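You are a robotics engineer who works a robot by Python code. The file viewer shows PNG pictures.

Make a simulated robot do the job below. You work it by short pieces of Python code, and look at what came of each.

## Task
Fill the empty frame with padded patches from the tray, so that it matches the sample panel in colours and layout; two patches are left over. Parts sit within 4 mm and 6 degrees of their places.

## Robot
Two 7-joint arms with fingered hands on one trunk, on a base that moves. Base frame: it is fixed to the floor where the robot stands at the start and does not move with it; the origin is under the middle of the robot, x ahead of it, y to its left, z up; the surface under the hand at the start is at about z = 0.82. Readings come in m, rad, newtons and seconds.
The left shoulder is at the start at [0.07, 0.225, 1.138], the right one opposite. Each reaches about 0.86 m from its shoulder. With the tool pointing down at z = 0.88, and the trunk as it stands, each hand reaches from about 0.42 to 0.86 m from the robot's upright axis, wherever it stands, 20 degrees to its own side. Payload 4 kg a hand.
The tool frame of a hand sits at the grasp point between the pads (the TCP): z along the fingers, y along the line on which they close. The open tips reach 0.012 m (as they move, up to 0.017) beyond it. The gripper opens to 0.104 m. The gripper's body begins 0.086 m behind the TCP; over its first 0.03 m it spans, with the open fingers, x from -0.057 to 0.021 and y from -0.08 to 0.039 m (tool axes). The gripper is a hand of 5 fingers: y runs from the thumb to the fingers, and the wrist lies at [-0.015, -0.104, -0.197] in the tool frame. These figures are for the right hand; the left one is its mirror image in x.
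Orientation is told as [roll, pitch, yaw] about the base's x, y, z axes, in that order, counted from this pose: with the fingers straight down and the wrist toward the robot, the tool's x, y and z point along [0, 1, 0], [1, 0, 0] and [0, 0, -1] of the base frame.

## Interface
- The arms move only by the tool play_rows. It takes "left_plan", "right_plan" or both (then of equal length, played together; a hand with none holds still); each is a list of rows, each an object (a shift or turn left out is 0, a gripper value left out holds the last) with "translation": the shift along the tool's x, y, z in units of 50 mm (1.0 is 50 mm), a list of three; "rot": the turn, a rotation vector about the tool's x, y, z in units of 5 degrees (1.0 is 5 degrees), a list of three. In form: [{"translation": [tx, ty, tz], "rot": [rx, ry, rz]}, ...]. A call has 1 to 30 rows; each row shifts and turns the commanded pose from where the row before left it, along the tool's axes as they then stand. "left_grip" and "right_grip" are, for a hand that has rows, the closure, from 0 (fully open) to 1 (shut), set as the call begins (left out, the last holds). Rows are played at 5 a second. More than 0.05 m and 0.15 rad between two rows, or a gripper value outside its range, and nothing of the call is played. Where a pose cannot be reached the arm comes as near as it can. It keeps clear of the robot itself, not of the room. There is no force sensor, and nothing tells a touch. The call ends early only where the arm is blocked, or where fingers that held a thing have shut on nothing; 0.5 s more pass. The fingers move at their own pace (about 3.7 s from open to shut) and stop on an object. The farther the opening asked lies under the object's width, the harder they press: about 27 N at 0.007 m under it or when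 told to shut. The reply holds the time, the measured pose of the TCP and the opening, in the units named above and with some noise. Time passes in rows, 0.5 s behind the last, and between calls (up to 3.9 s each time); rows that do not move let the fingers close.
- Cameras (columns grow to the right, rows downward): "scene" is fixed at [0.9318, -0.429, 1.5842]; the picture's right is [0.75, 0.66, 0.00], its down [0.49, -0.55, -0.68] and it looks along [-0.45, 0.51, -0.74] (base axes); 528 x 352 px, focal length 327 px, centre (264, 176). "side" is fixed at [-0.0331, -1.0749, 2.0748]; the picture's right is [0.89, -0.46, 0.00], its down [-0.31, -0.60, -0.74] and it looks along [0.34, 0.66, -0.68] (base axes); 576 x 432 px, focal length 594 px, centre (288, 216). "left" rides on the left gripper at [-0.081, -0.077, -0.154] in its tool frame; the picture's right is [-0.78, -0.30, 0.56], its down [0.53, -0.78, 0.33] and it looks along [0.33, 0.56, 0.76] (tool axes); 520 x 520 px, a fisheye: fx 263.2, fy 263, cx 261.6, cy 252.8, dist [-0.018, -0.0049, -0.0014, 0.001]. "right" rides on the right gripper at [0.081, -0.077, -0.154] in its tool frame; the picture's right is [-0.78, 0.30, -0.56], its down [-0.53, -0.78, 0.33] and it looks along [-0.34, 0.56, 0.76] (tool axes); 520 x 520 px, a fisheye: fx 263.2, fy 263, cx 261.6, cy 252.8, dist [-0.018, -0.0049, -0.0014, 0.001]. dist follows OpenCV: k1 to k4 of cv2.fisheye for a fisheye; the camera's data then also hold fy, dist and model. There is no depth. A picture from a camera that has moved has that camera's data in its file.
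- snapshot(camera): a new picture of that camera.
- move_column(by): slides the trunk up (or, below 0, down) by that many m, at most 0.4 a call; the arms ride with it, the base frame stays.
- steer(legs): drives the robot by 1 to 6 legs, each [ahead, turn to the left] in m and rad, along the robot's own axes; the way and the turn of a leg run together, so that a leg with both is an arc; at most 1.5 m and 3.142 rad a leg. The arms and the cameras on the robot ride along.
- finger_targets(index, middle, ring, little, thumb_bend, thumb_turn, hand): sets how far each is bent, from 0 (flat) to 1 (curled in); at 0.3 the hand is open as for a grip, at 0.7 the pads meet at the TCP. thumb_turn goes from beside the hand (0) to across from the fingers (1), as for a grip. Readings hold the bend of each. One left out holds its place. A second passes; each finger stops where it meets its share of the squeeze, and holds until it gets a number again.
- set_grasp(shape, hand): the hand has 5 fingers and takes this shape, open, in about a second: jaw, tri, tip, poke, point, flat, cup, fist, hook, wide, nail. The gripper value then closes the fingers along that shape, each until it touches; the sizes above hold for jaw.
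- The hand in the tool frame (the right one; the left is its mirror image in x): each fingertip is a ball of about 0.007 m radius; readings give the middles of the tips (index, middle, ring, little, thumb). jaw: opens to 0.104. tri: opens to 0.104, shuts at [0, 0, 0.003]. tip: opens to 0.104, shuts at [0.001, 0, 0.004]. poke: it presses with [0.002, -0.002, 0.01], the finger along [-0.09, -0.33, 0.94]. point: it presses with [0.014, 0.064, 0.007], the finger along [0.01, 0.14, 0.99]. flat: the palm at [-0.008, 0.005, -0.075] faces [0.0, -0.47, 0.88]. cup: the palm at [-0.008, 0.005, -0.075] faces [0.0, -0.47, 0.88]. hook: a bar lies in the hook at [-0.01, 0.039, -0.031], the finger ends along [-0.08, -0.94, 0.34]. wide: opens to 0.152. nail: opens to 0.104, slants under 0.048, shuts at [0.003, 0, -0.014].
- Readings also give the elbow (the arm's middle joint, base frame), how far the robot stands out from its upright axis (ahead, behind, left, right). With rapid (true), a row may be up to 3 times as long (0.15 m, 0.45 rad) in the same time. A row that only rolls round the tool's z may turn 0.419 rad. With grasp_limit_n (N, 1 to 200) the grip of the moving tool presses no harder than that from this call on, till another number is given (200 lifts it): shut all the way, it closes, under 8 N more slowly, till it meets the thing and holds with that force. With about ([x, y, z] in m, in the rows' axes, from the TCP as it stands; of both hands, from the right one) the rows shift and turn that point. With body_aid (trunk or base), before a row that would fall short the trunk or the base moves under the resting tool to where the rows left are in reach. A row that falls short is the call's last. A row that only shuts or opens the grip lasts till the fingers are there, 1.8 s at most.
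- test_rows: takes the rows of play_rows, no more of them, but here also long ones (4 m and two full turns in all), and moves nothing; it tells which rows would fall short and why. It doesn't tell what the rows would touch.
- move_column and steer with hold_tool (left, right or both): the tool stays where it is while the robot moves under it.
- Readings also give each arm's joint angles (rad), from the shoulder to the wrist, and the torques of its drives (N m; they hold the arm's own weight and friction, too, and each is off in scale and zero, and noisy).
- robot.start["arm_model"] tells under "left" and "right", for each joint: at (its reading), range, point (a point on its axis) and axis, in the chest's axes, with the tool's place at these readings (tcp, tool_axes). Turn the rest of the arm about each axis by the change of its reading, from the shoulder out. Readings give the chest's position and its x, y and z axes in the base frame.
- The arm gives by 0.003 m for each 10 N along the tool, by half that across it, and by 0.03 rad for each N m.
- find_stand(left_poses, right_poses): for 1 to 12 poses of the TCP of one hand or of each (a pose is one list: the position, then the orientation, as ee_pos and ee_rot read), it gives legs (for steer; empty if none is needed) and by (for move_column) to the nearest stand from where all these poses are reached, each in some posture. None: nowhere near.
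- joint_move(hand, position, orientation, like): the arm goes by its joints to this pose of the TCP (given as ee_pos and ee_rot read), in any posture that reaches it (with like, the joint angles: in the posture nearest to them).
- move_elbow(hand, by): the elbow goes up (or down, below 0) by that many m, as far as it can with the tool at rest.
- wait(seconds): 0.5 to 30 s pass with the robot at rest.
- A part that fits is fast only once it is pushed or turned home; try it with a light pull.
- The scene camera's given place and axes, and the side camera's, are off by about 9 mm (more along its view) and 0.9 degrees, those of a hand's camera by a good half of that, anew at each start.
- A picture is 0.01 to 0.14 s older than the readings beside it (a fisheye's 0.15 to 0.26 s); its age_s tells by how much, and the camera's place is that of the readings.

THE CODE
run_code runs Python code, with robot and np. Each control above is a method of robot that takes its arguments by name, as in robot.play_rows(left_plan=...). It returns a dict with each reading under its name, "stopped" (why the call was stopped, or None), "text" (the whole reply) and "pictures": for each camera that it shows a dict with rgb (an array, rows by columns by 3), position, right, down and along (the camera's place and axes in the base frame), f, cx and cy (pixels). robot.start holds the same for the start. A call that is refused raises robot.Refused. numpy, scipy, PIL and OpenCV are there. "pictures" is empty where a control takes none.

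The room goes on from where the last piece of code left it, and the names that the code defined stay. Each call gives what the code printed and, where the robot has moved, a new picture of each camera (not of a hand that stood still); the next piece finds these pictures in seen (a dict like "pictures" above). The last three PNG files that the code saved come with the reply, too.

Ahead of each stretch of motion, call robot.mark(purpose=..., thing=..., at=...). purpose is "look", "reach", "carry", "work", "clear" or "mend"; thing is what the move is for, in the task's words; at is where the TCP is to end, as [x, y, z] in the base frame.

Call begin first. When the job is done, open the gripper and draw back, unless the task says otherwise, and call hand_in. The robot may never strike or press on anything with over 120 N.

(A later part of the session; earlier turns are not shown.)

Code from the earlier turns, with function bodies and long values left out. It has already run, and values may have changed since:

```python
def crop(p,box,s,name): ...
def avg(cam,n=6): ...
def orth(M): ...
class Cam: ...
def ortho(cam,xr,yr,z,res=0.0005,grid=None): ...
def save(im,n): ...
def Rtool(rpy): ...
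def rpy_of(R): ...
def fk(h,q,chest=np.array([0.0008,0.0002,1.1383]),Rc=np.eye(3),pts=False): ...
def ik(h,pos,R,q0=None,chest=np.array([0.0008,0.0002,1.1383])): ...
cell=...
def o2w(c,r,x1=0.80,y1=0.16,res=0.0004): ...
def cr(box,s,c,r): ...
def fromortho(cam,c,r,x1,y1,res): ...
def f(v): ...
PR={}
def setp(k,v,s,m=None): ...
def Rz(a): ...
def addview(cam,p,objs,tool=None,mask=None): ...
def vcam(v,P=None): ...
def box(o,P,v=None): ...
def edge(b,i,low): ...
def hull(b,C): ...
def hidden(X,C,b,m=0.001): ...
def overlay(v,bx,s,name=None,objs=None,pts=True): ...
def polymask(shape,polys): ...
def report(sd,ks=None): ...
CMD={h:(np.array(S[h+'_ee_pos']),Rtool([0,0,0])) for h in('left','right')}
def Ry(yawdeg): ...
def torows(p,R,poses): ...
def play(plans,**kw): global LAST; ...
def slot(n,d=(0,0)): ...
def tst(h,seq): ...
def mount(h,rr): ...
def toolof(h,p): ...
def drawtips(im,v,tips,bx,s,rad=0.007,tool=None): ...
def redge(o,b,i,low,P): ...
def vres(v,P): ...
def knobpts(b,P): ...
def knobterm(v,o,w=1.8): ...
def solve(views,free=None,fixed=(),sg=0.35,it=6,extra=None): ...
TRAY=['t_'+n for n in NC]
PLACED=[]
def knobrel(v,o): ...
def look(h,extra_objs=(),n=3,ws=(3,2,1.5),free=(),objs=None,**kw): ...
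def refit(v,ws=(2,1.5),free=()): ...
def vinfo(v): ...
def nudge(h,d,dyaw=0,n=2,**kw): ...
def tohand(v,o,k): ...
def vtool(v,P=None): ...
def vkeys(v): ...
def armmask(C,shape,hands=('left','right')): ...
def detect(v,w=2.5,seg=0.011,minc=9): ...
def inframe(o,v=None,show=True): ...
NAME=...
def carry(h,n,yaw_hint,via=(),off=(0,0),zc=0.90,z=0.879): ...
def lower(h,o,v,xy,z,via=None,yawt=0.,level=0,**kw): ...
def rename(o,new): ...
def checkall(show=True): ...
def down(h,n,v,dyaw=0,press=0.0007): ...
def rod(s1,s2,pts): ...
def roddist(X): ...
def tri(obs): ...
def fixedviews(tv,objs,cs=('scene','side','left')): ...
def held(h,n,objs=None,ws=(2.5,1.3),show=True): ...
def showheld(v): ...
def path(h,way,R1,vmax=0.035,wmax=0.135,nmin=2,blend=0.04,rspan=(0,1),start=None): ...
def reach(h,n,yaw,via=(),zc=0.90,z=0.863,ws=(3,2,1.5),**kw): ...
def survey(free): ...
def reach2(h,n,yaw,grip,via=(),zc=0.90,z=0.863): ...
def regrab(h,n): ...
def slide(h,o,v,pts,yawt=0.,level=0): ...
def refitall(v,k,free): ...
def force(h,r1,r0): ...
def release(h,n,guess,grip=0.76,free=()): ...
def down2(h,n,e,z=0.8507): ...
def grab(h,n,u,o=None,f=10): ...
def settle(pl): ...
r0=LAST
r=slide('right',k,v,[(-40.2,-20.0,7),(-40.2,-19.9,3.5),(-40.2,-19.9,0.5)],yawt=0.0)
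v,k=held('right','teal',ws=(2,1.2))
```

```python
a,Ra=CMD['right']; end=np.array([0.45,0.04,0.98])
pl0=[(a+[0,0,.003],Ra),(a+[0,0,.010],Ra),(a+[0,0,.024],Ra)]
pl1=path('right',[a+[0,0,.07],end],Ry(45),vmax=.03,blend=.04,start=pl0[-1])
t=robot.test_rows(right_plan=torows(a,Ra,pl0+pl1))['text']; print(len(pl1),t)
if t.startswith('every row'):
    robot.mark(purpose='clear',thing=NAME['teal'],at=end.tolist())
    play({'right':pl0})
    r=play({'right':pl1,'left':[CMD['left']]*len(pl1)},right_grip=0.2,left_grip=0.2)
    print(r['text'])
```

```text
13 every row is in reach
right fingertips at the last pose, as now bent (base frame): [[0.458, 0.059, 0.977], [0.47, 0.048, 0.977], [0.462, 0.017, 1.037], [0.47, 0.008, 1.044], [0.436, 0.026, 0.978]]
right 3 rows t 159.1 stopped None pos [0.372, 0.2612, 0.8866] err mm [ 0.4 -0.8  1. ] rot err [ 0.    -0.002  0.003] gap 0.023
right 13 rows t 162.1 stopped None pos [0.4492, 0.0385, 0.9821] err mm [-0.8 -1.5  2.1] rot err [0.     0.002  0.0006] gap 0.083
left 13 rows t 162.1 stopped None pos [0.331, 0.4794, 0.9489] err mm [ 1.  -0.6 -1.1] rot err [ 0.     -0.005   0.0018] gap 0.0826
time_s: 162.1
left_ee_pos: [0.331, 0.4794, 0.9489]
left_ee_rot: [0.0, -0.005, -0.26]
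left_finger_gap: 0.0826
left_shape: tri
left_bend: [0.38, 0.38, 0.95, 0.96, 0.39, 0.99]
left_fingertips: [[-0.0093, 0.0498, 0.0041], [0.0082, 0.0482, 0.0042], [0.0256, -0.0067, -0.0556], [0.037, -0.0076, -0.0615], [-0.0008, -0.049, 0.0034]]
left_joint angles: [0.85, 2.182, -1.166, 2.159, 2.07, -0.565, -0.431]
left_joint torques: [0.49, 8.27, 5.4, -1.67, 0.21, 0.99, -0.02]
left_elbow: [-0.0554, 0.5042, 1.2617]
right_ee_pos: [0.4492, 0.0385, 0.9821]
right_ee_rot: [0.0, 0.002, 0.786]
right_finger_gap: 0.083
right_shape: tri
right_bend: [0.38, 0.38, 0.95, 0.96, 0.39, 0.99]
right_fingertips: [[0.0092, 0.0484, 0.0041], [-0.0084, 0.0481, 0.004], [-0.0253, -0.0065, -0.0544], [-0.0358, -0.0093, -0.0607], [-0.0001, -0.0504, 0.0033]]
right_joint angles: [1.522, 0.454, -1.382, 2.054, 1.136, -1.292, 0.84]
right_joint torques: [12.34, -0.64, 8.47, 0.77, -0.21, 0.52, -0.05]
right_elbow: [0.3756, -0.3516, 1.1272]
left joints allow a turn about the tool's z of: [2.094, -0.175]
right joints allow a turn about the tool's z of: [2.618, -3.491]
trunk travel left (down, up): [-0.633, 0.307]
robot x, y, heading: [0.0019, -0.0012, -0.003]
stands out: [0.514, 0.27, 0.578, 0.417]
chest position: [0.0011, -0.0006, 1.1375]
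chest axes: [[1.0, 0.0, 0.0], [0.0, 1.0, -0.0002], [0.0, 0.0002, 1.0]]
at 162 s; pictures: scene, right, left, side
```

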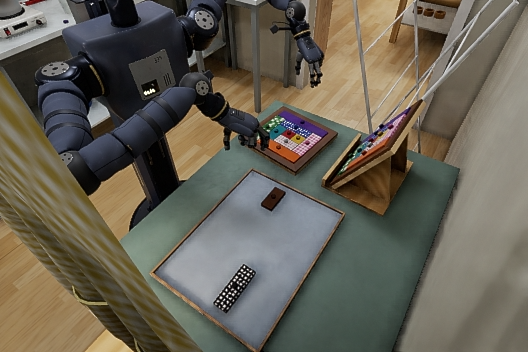

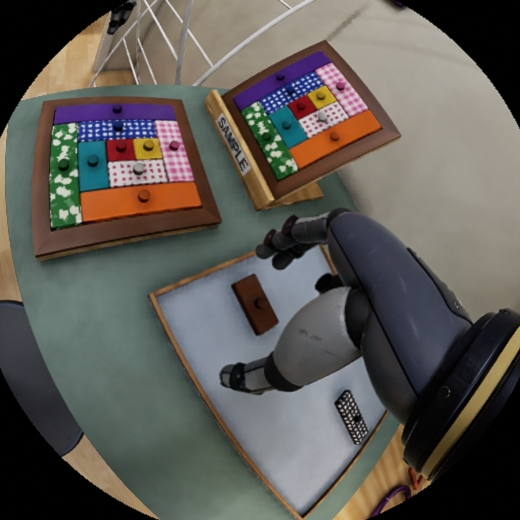

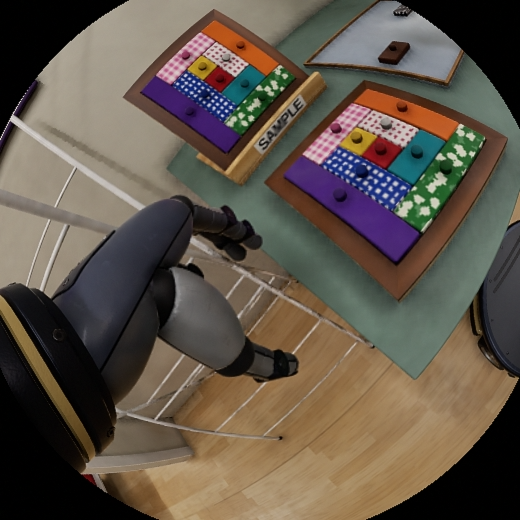

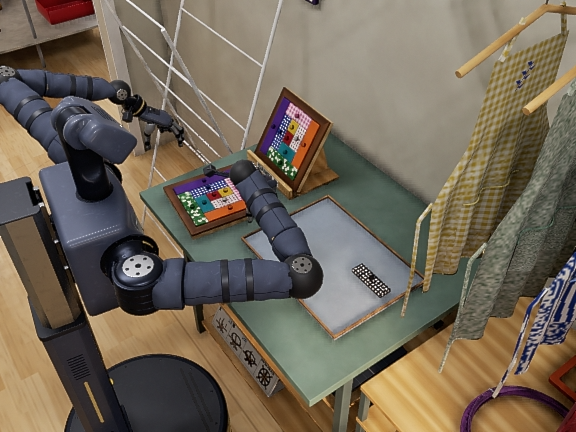

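```python
for o in PLACED:
    n=o[2:]; PR[o]=np.r_[slot(n),PR['frame'][2]+np.radians(cell[n][3])]
vr=look('right',objs=['fin','fout','tin']+TRAY); vl=look('left',objs=['fin','fout','tin']+TRAY)
bx=(25,85,235,265); save(np.hstack([overlay(vr,bx,4,objs=['fout']+PLACED,pts=False),overlay(vr,bx,4,objs=[],pts=False)]),'a.png')
bx=(275,75,500,275); save(np.hstack([overlay(vl,bx,4,objs=['fout']+PLACED,pts=False),overlay(vl,bx,4,objs=[],pts=False)]),'b.png')
save(overlay(vr,(20,30,420,270),4,objs=[],pts=False),'c.png')
```

```text
view 205 tool [0.4503 0.0408 0.9798] read-cmd [-0.07 -0.78  2.97] [ 0.12 -0.04  0.04] vis-cmd [ 0.34  0.8  -0.23] [ 0.14 -0.2  -0.04] n 182 med 0.2
view 206 tool [0.3303 0.4789 0.9497] read-cmd [ 1.99 -2.    0.23] [-0.11 -0.38 -0.  ] vis-cmd [ 0.28 -1.11 -0.29] [-0.23 -0.32 -0.15] n 124 med 0.1
at 162 s; pictures: a.png, b.png, c.png
```

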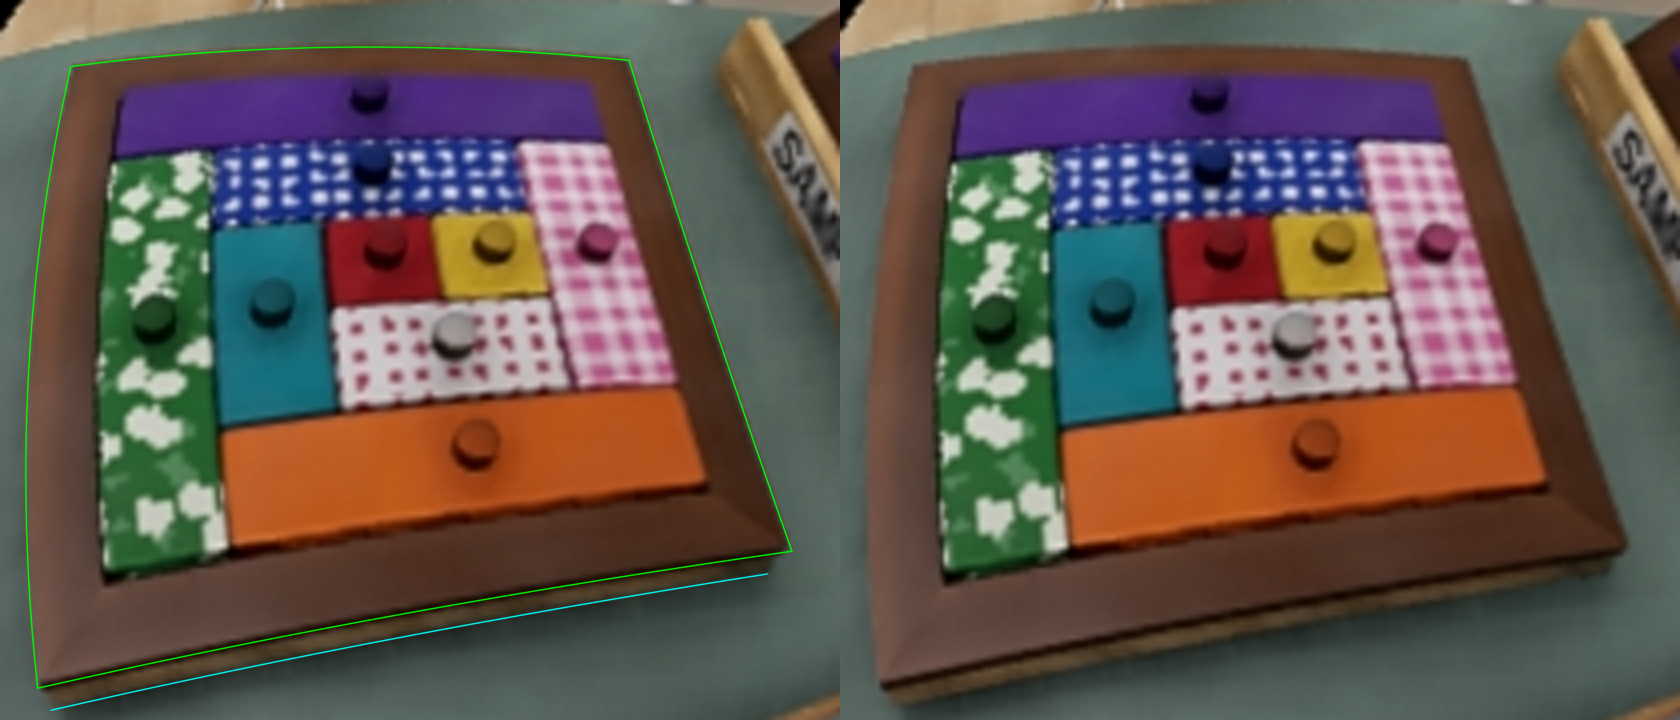

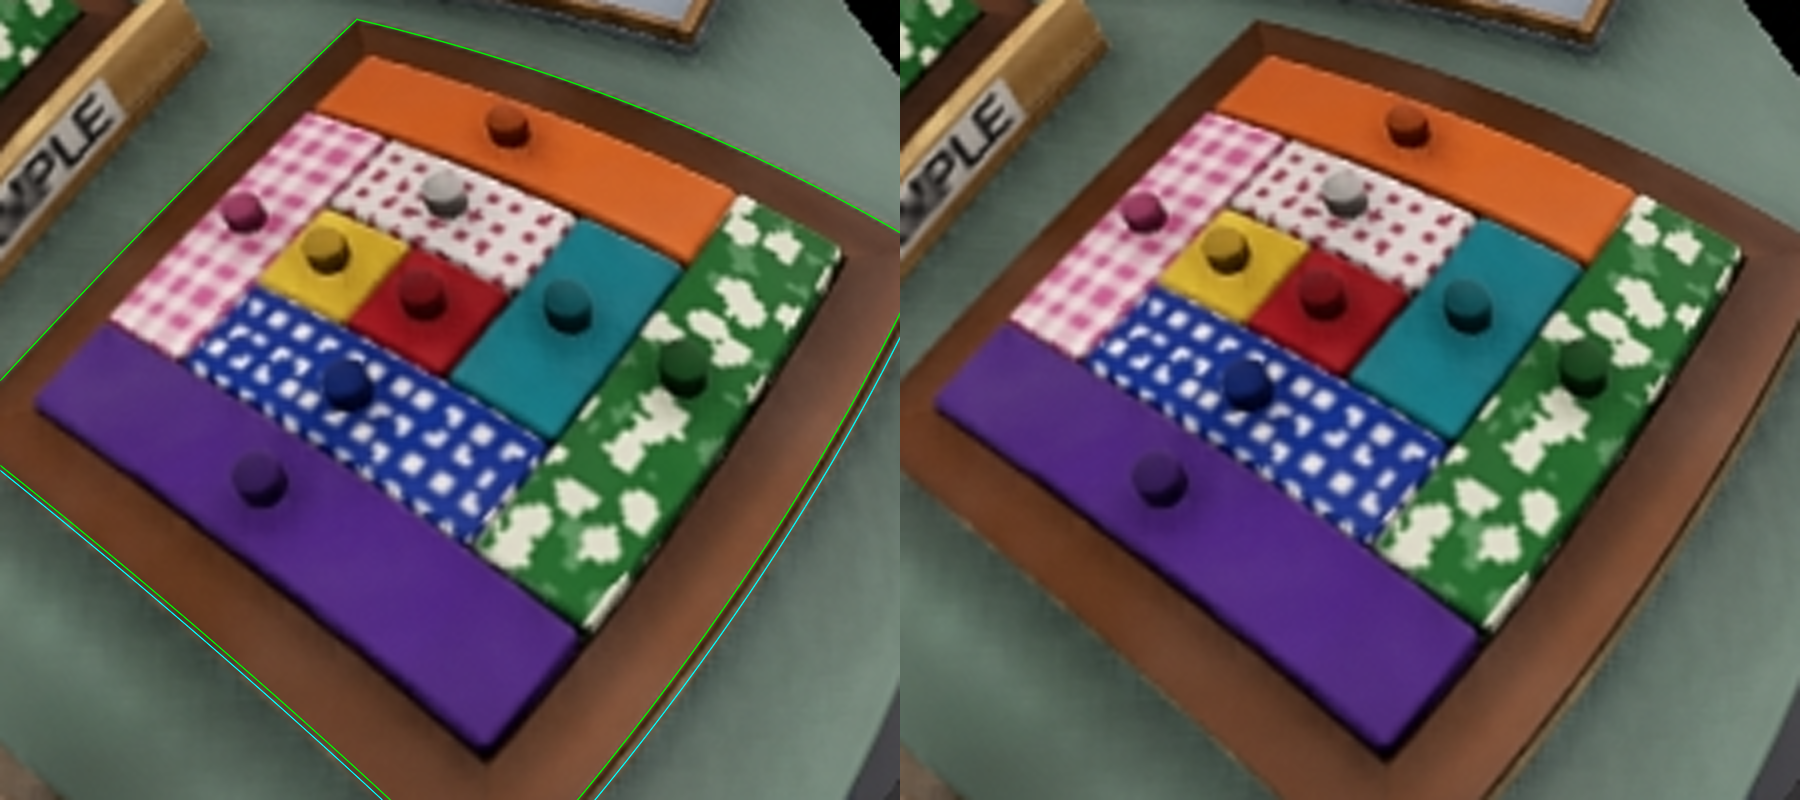

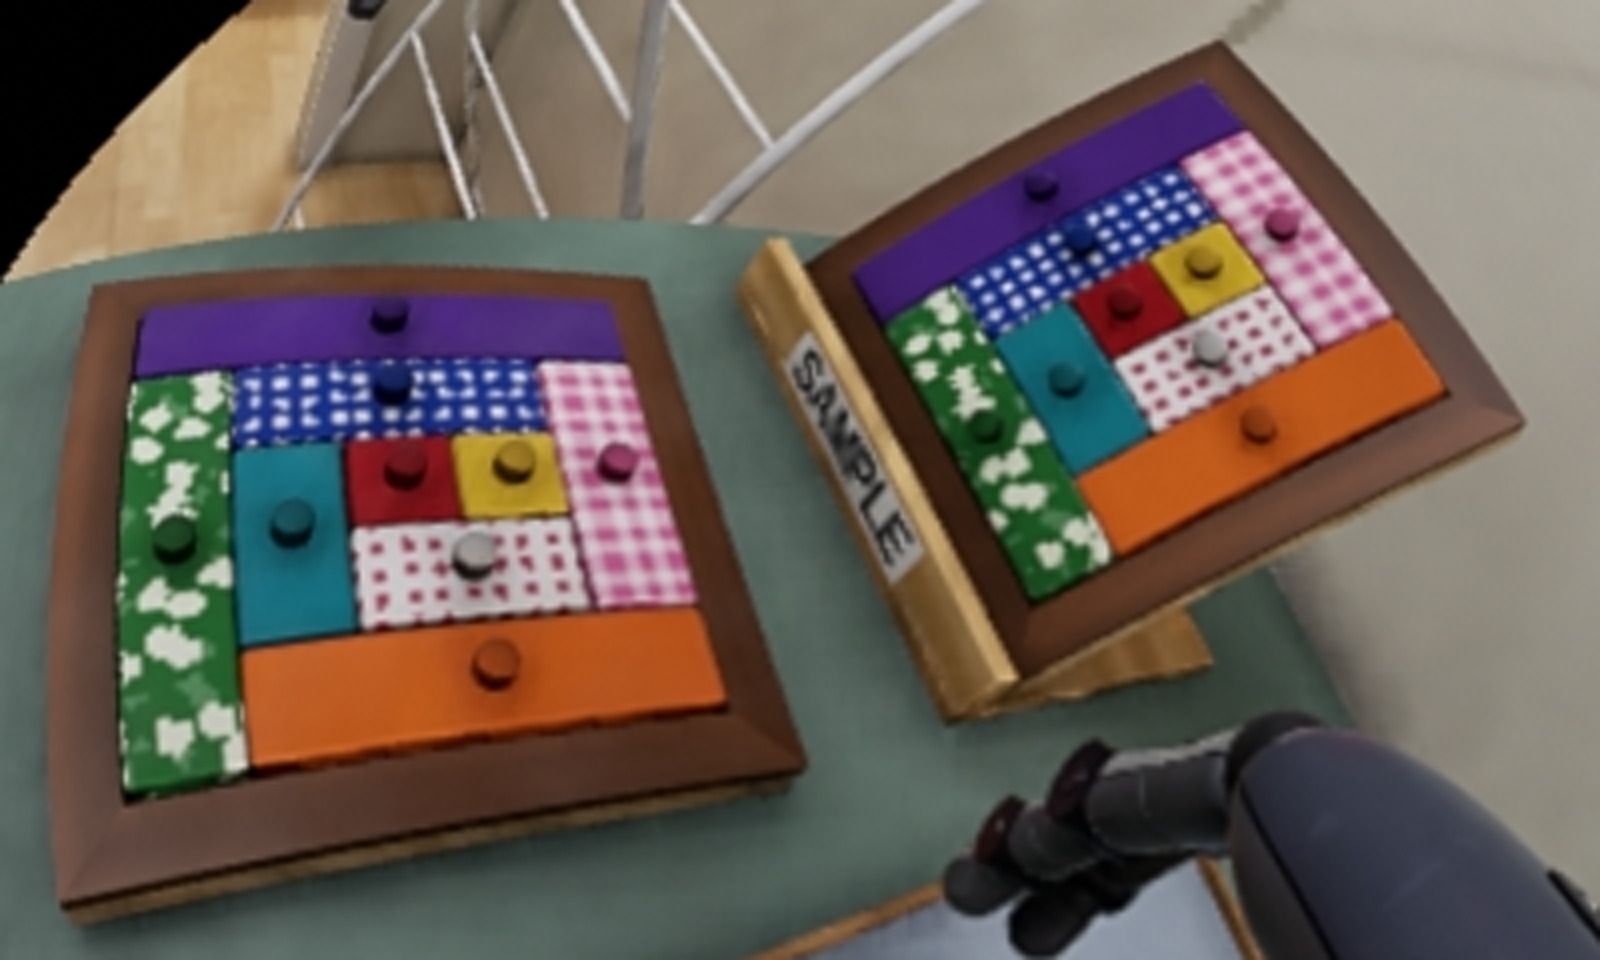

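```python
for w in (vr,vl): w['objs']=list(w['objs'])+PLACED
save(overlay(vr,(25,85,235,265),6,objs=PLACED,pts=False),'a.png')
save(overlay(vl,(275,75,500,275),6,objs=PLACED,pts=False),'b.png')
```

```text
at 162 s; pictures: a.png, b.png
```

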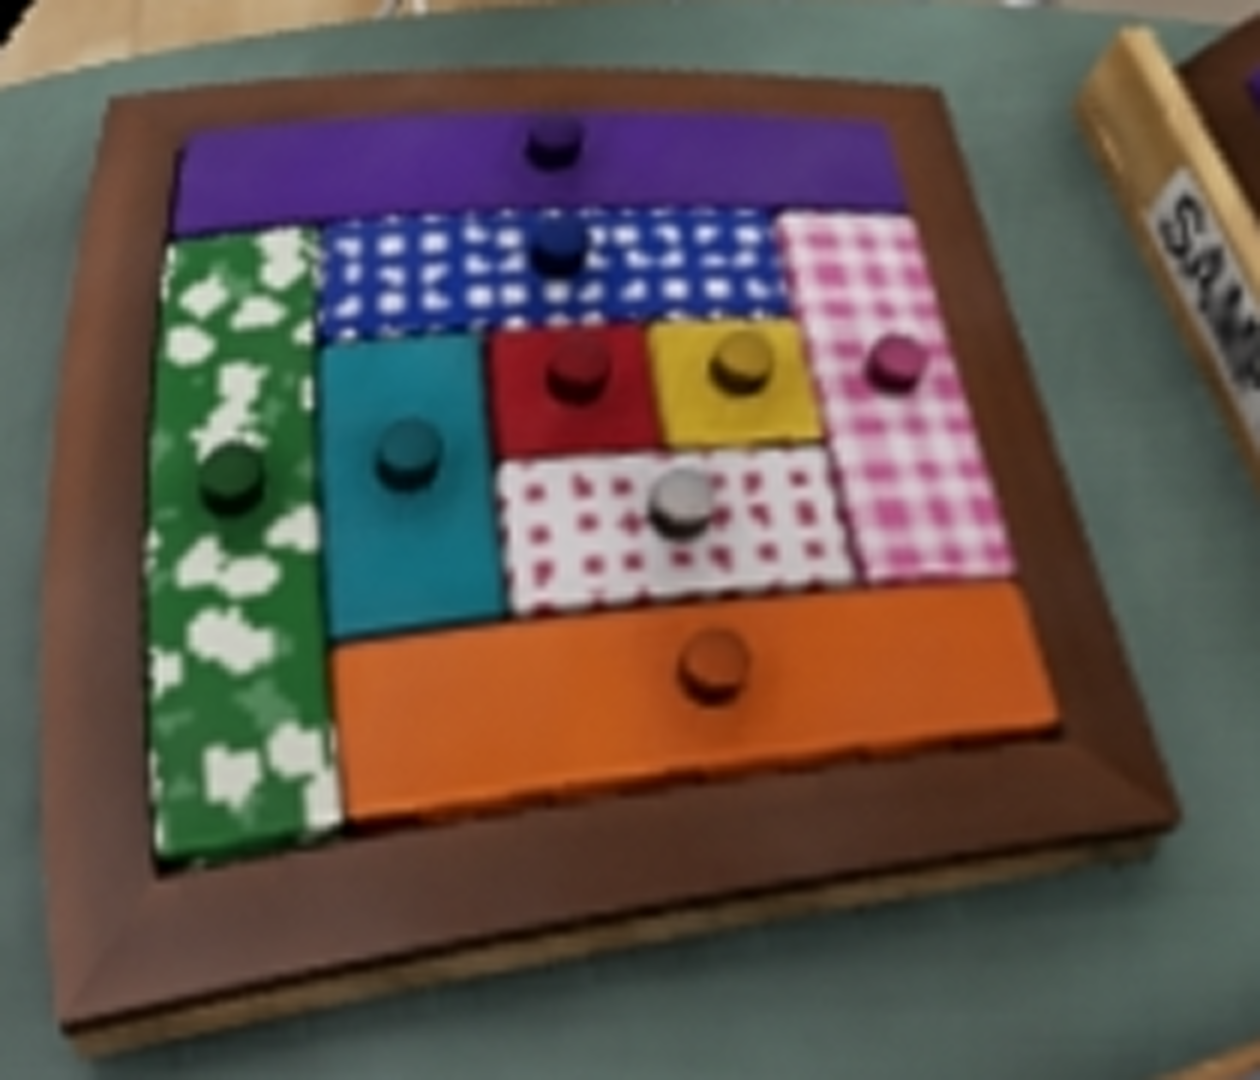

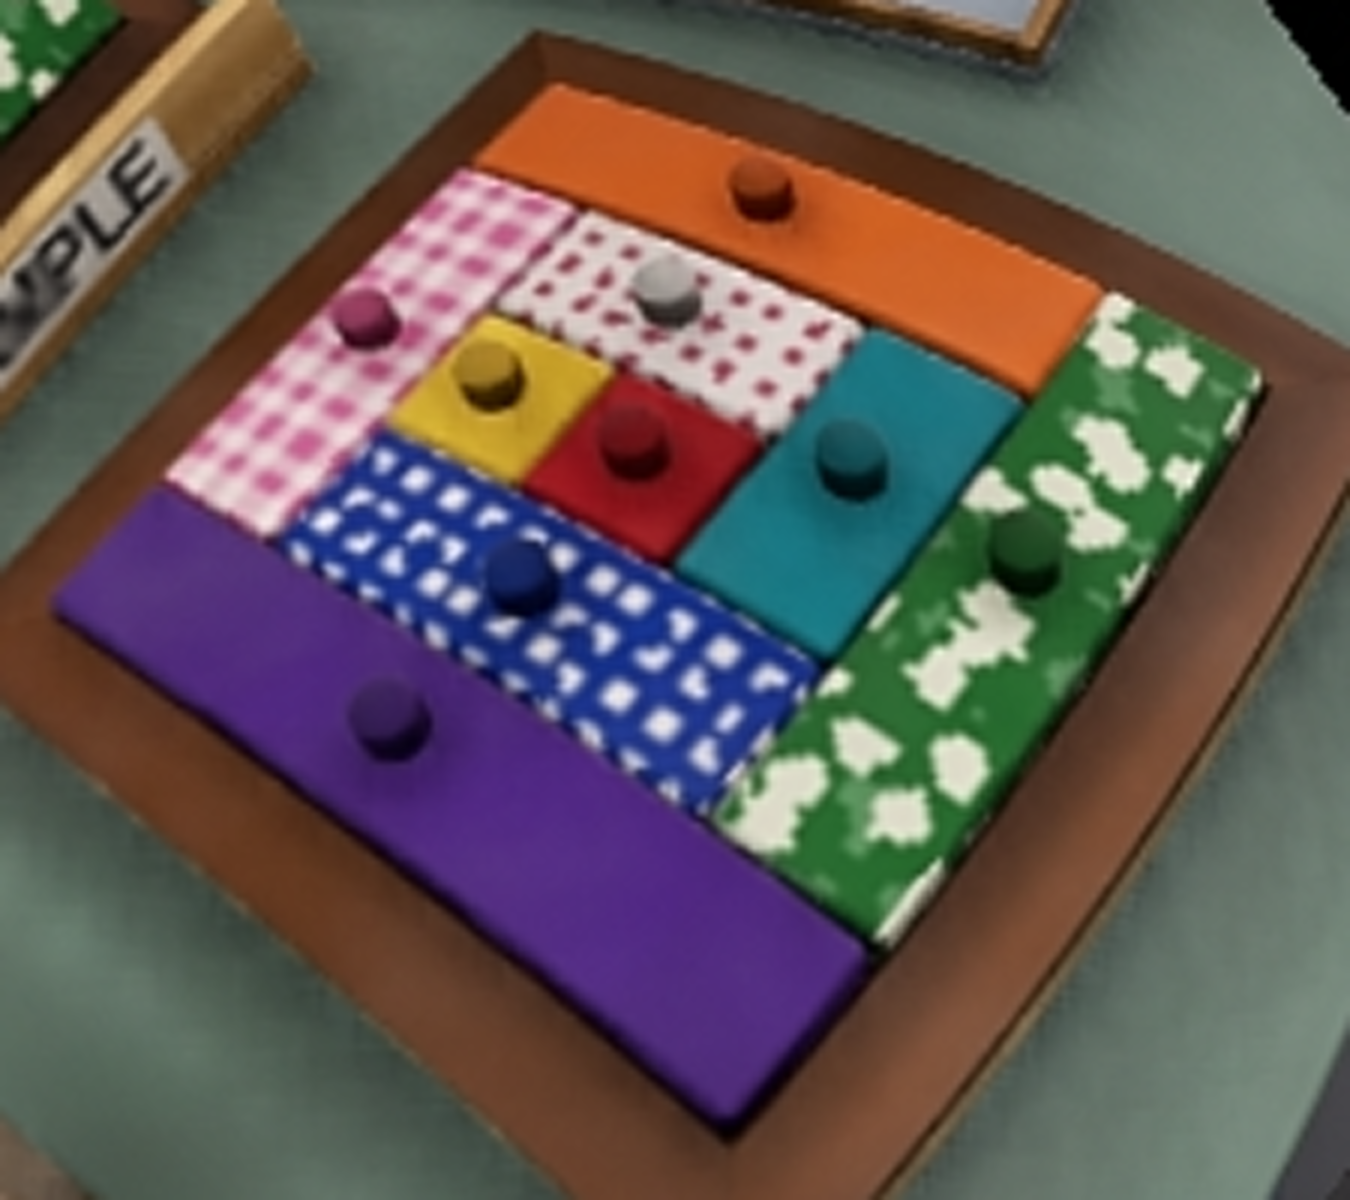

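```python
for w in (vr,vl): detect(w,1.3)
save(overlay(vr,(25,85,235,265),6,objs=PLACED,pts=False),'a.png')
save(overlay(vl,(275,75,500,275),6,objs=PLACED,pts=False),'b.png')
```

```text
at 162 s; pictures: a.png, b.png
```

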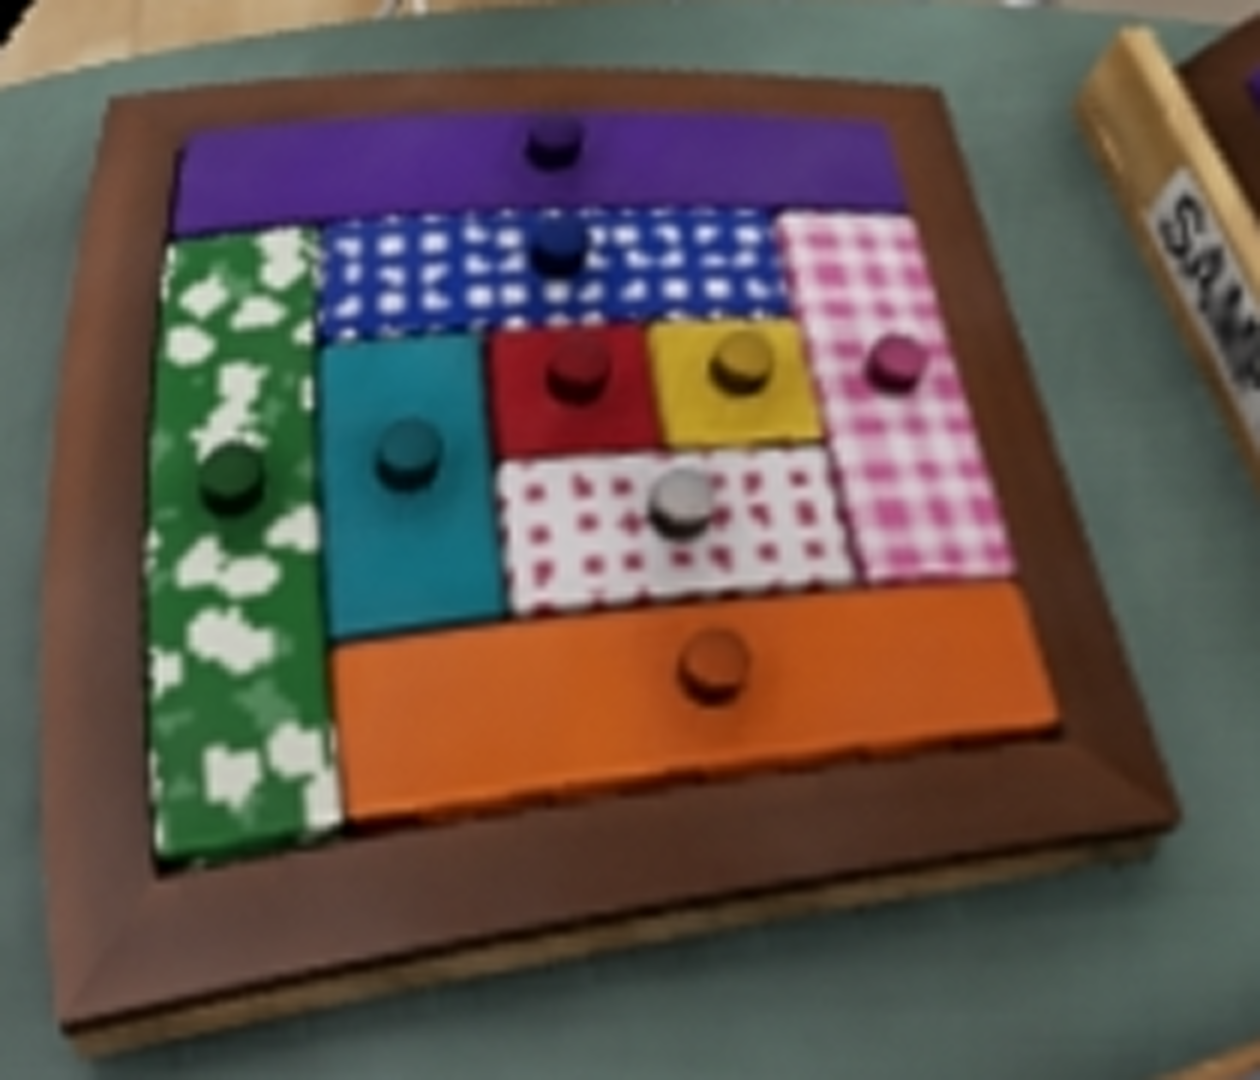

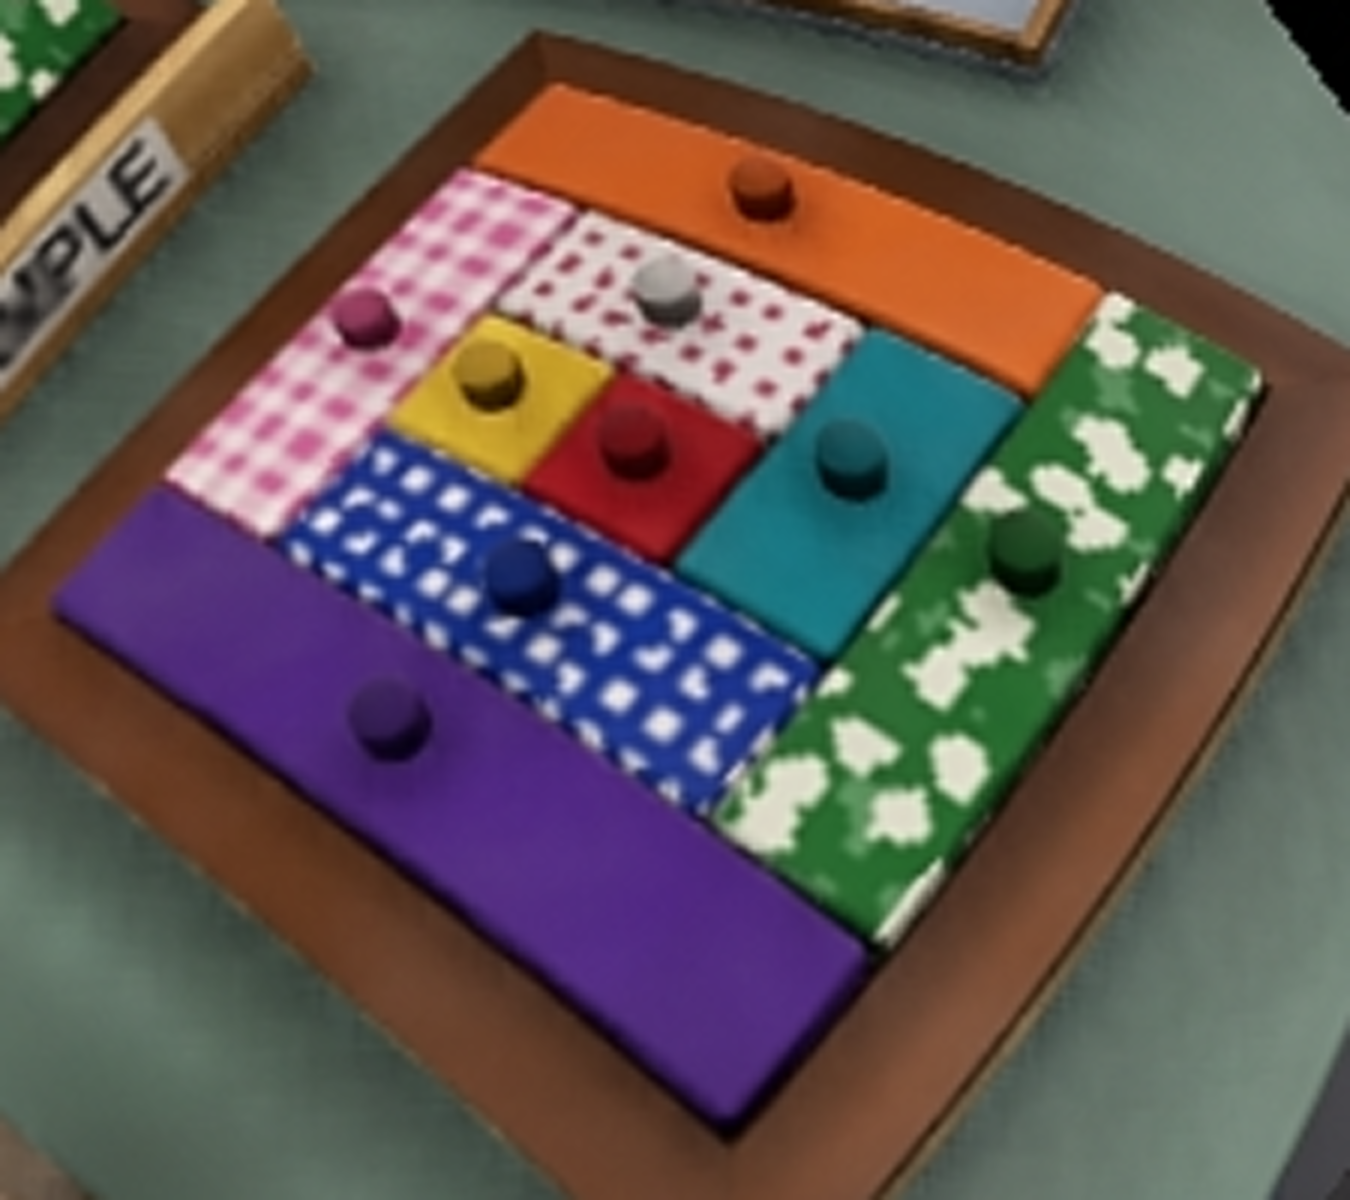

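```python
TG=dict(purple=(0,80),green=(-80,-20),orange=(20,-80),pink=(80,0),blue=(0,40),yellow=(40,0),red=(0,0),white=(20,-40),teal=(-40,-20))
for n,(x,y) in TG.items(): PR['f_'+n]=np.array([x*1e-3,y*1e-3,np.radians(cell[n][3])])
save(overlay(vr,(25,85,235,265),6,objs=PLACED,pts=False),'a.png')
save(overlay(vl,(275,75,500,275),6,objs=PLACED,pts=False),'b.png')
```

```text
at 162 s; pictures: a.png, b.png
```

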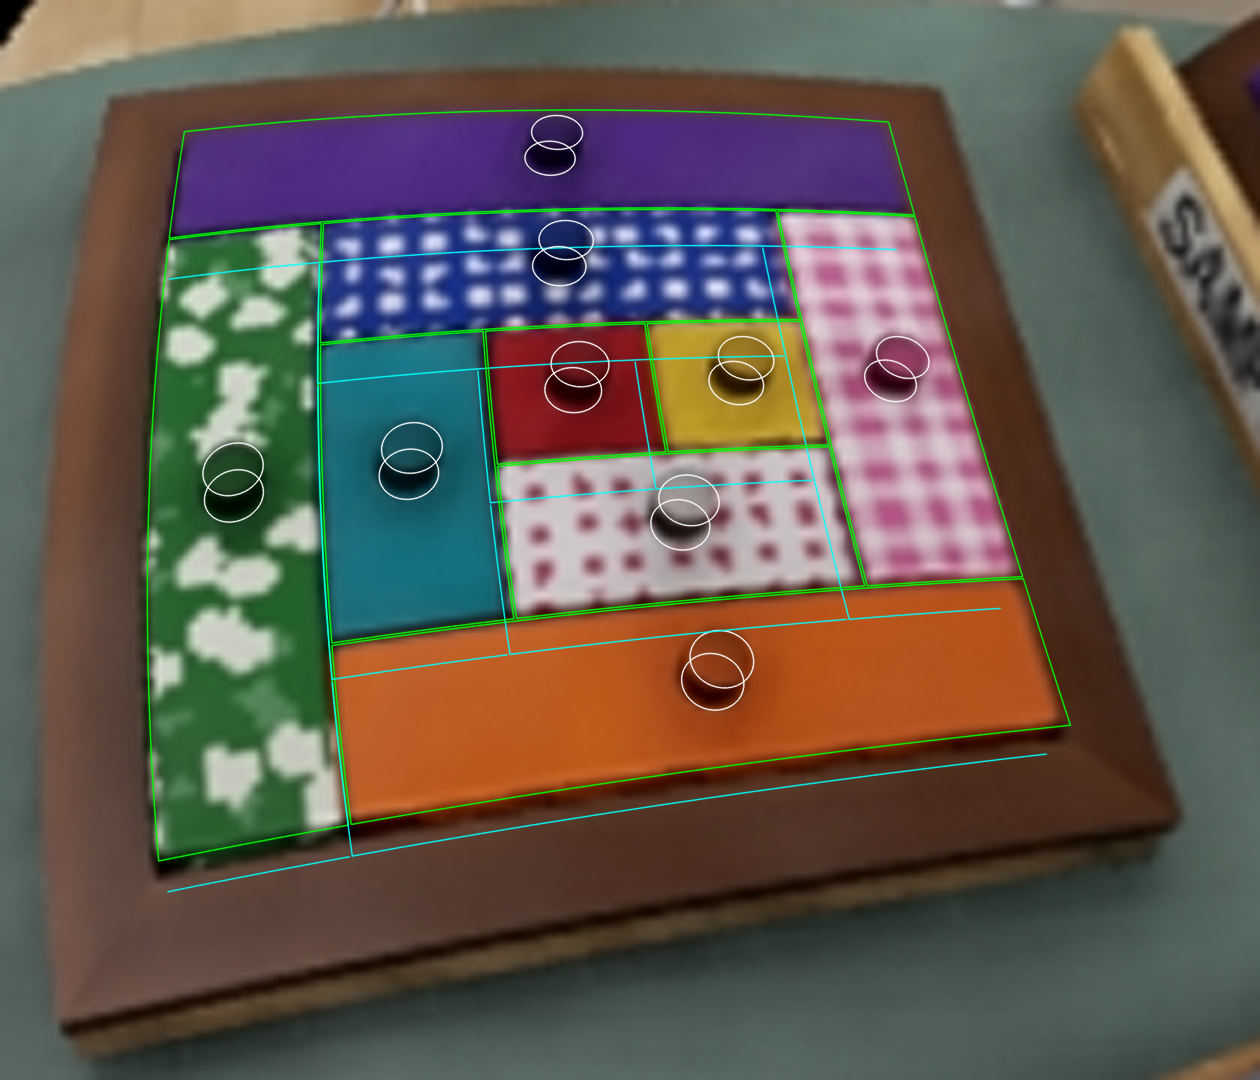

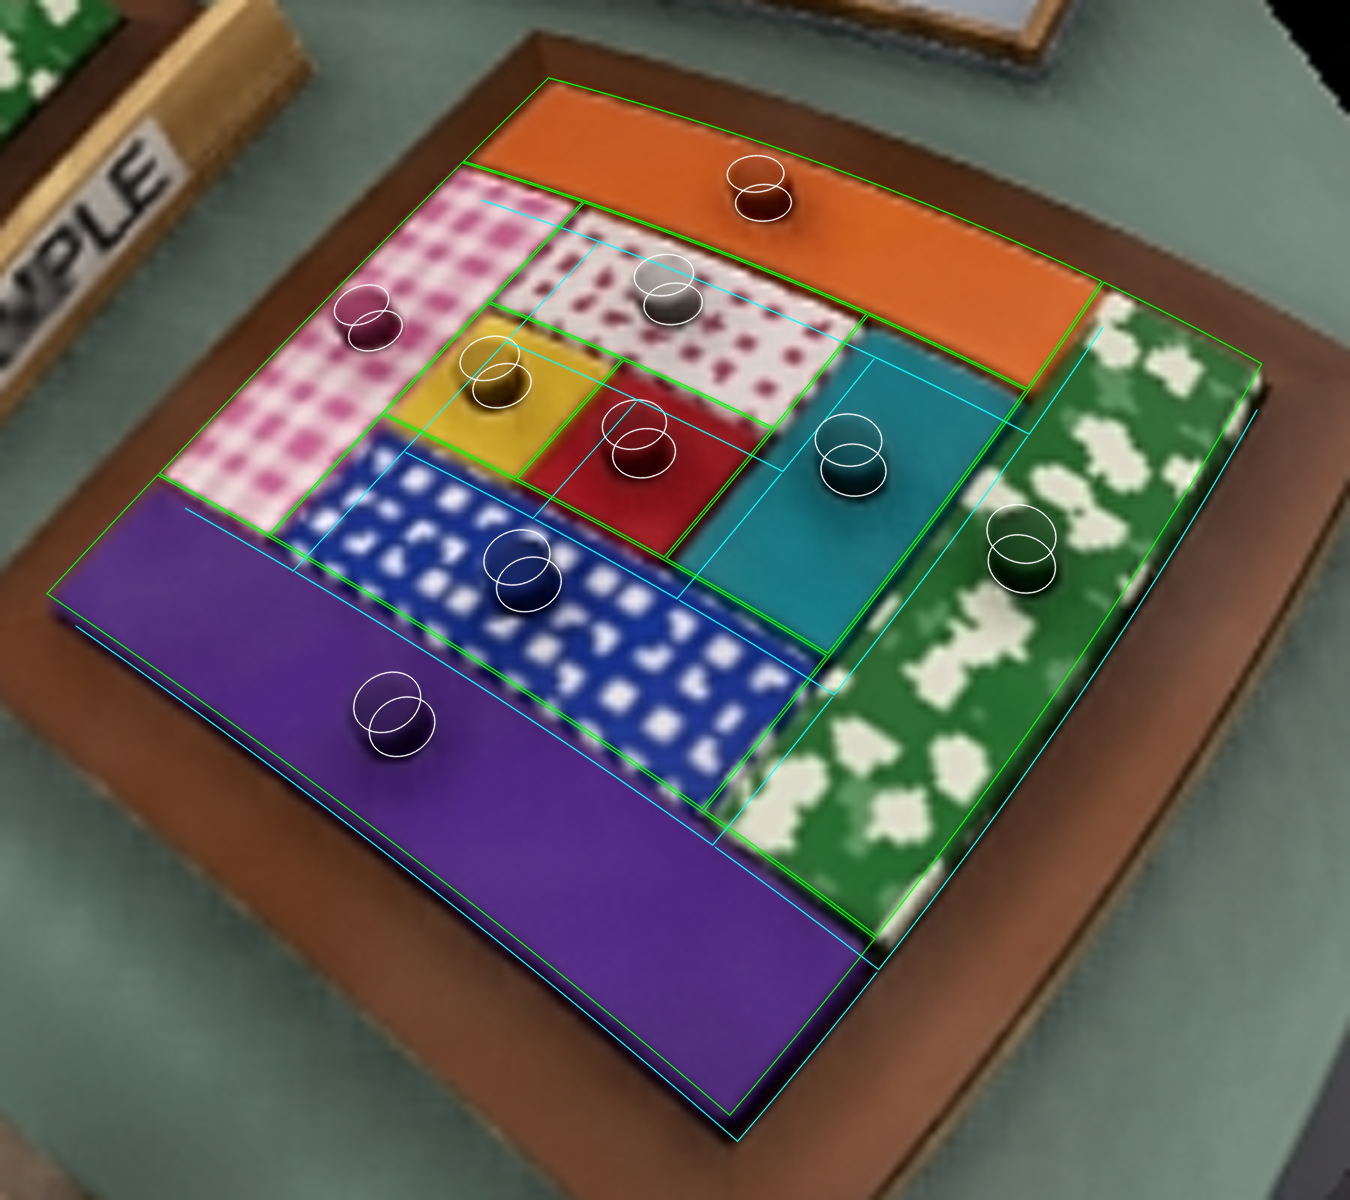

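Request:
hand_in()

```text
Handed in.
```

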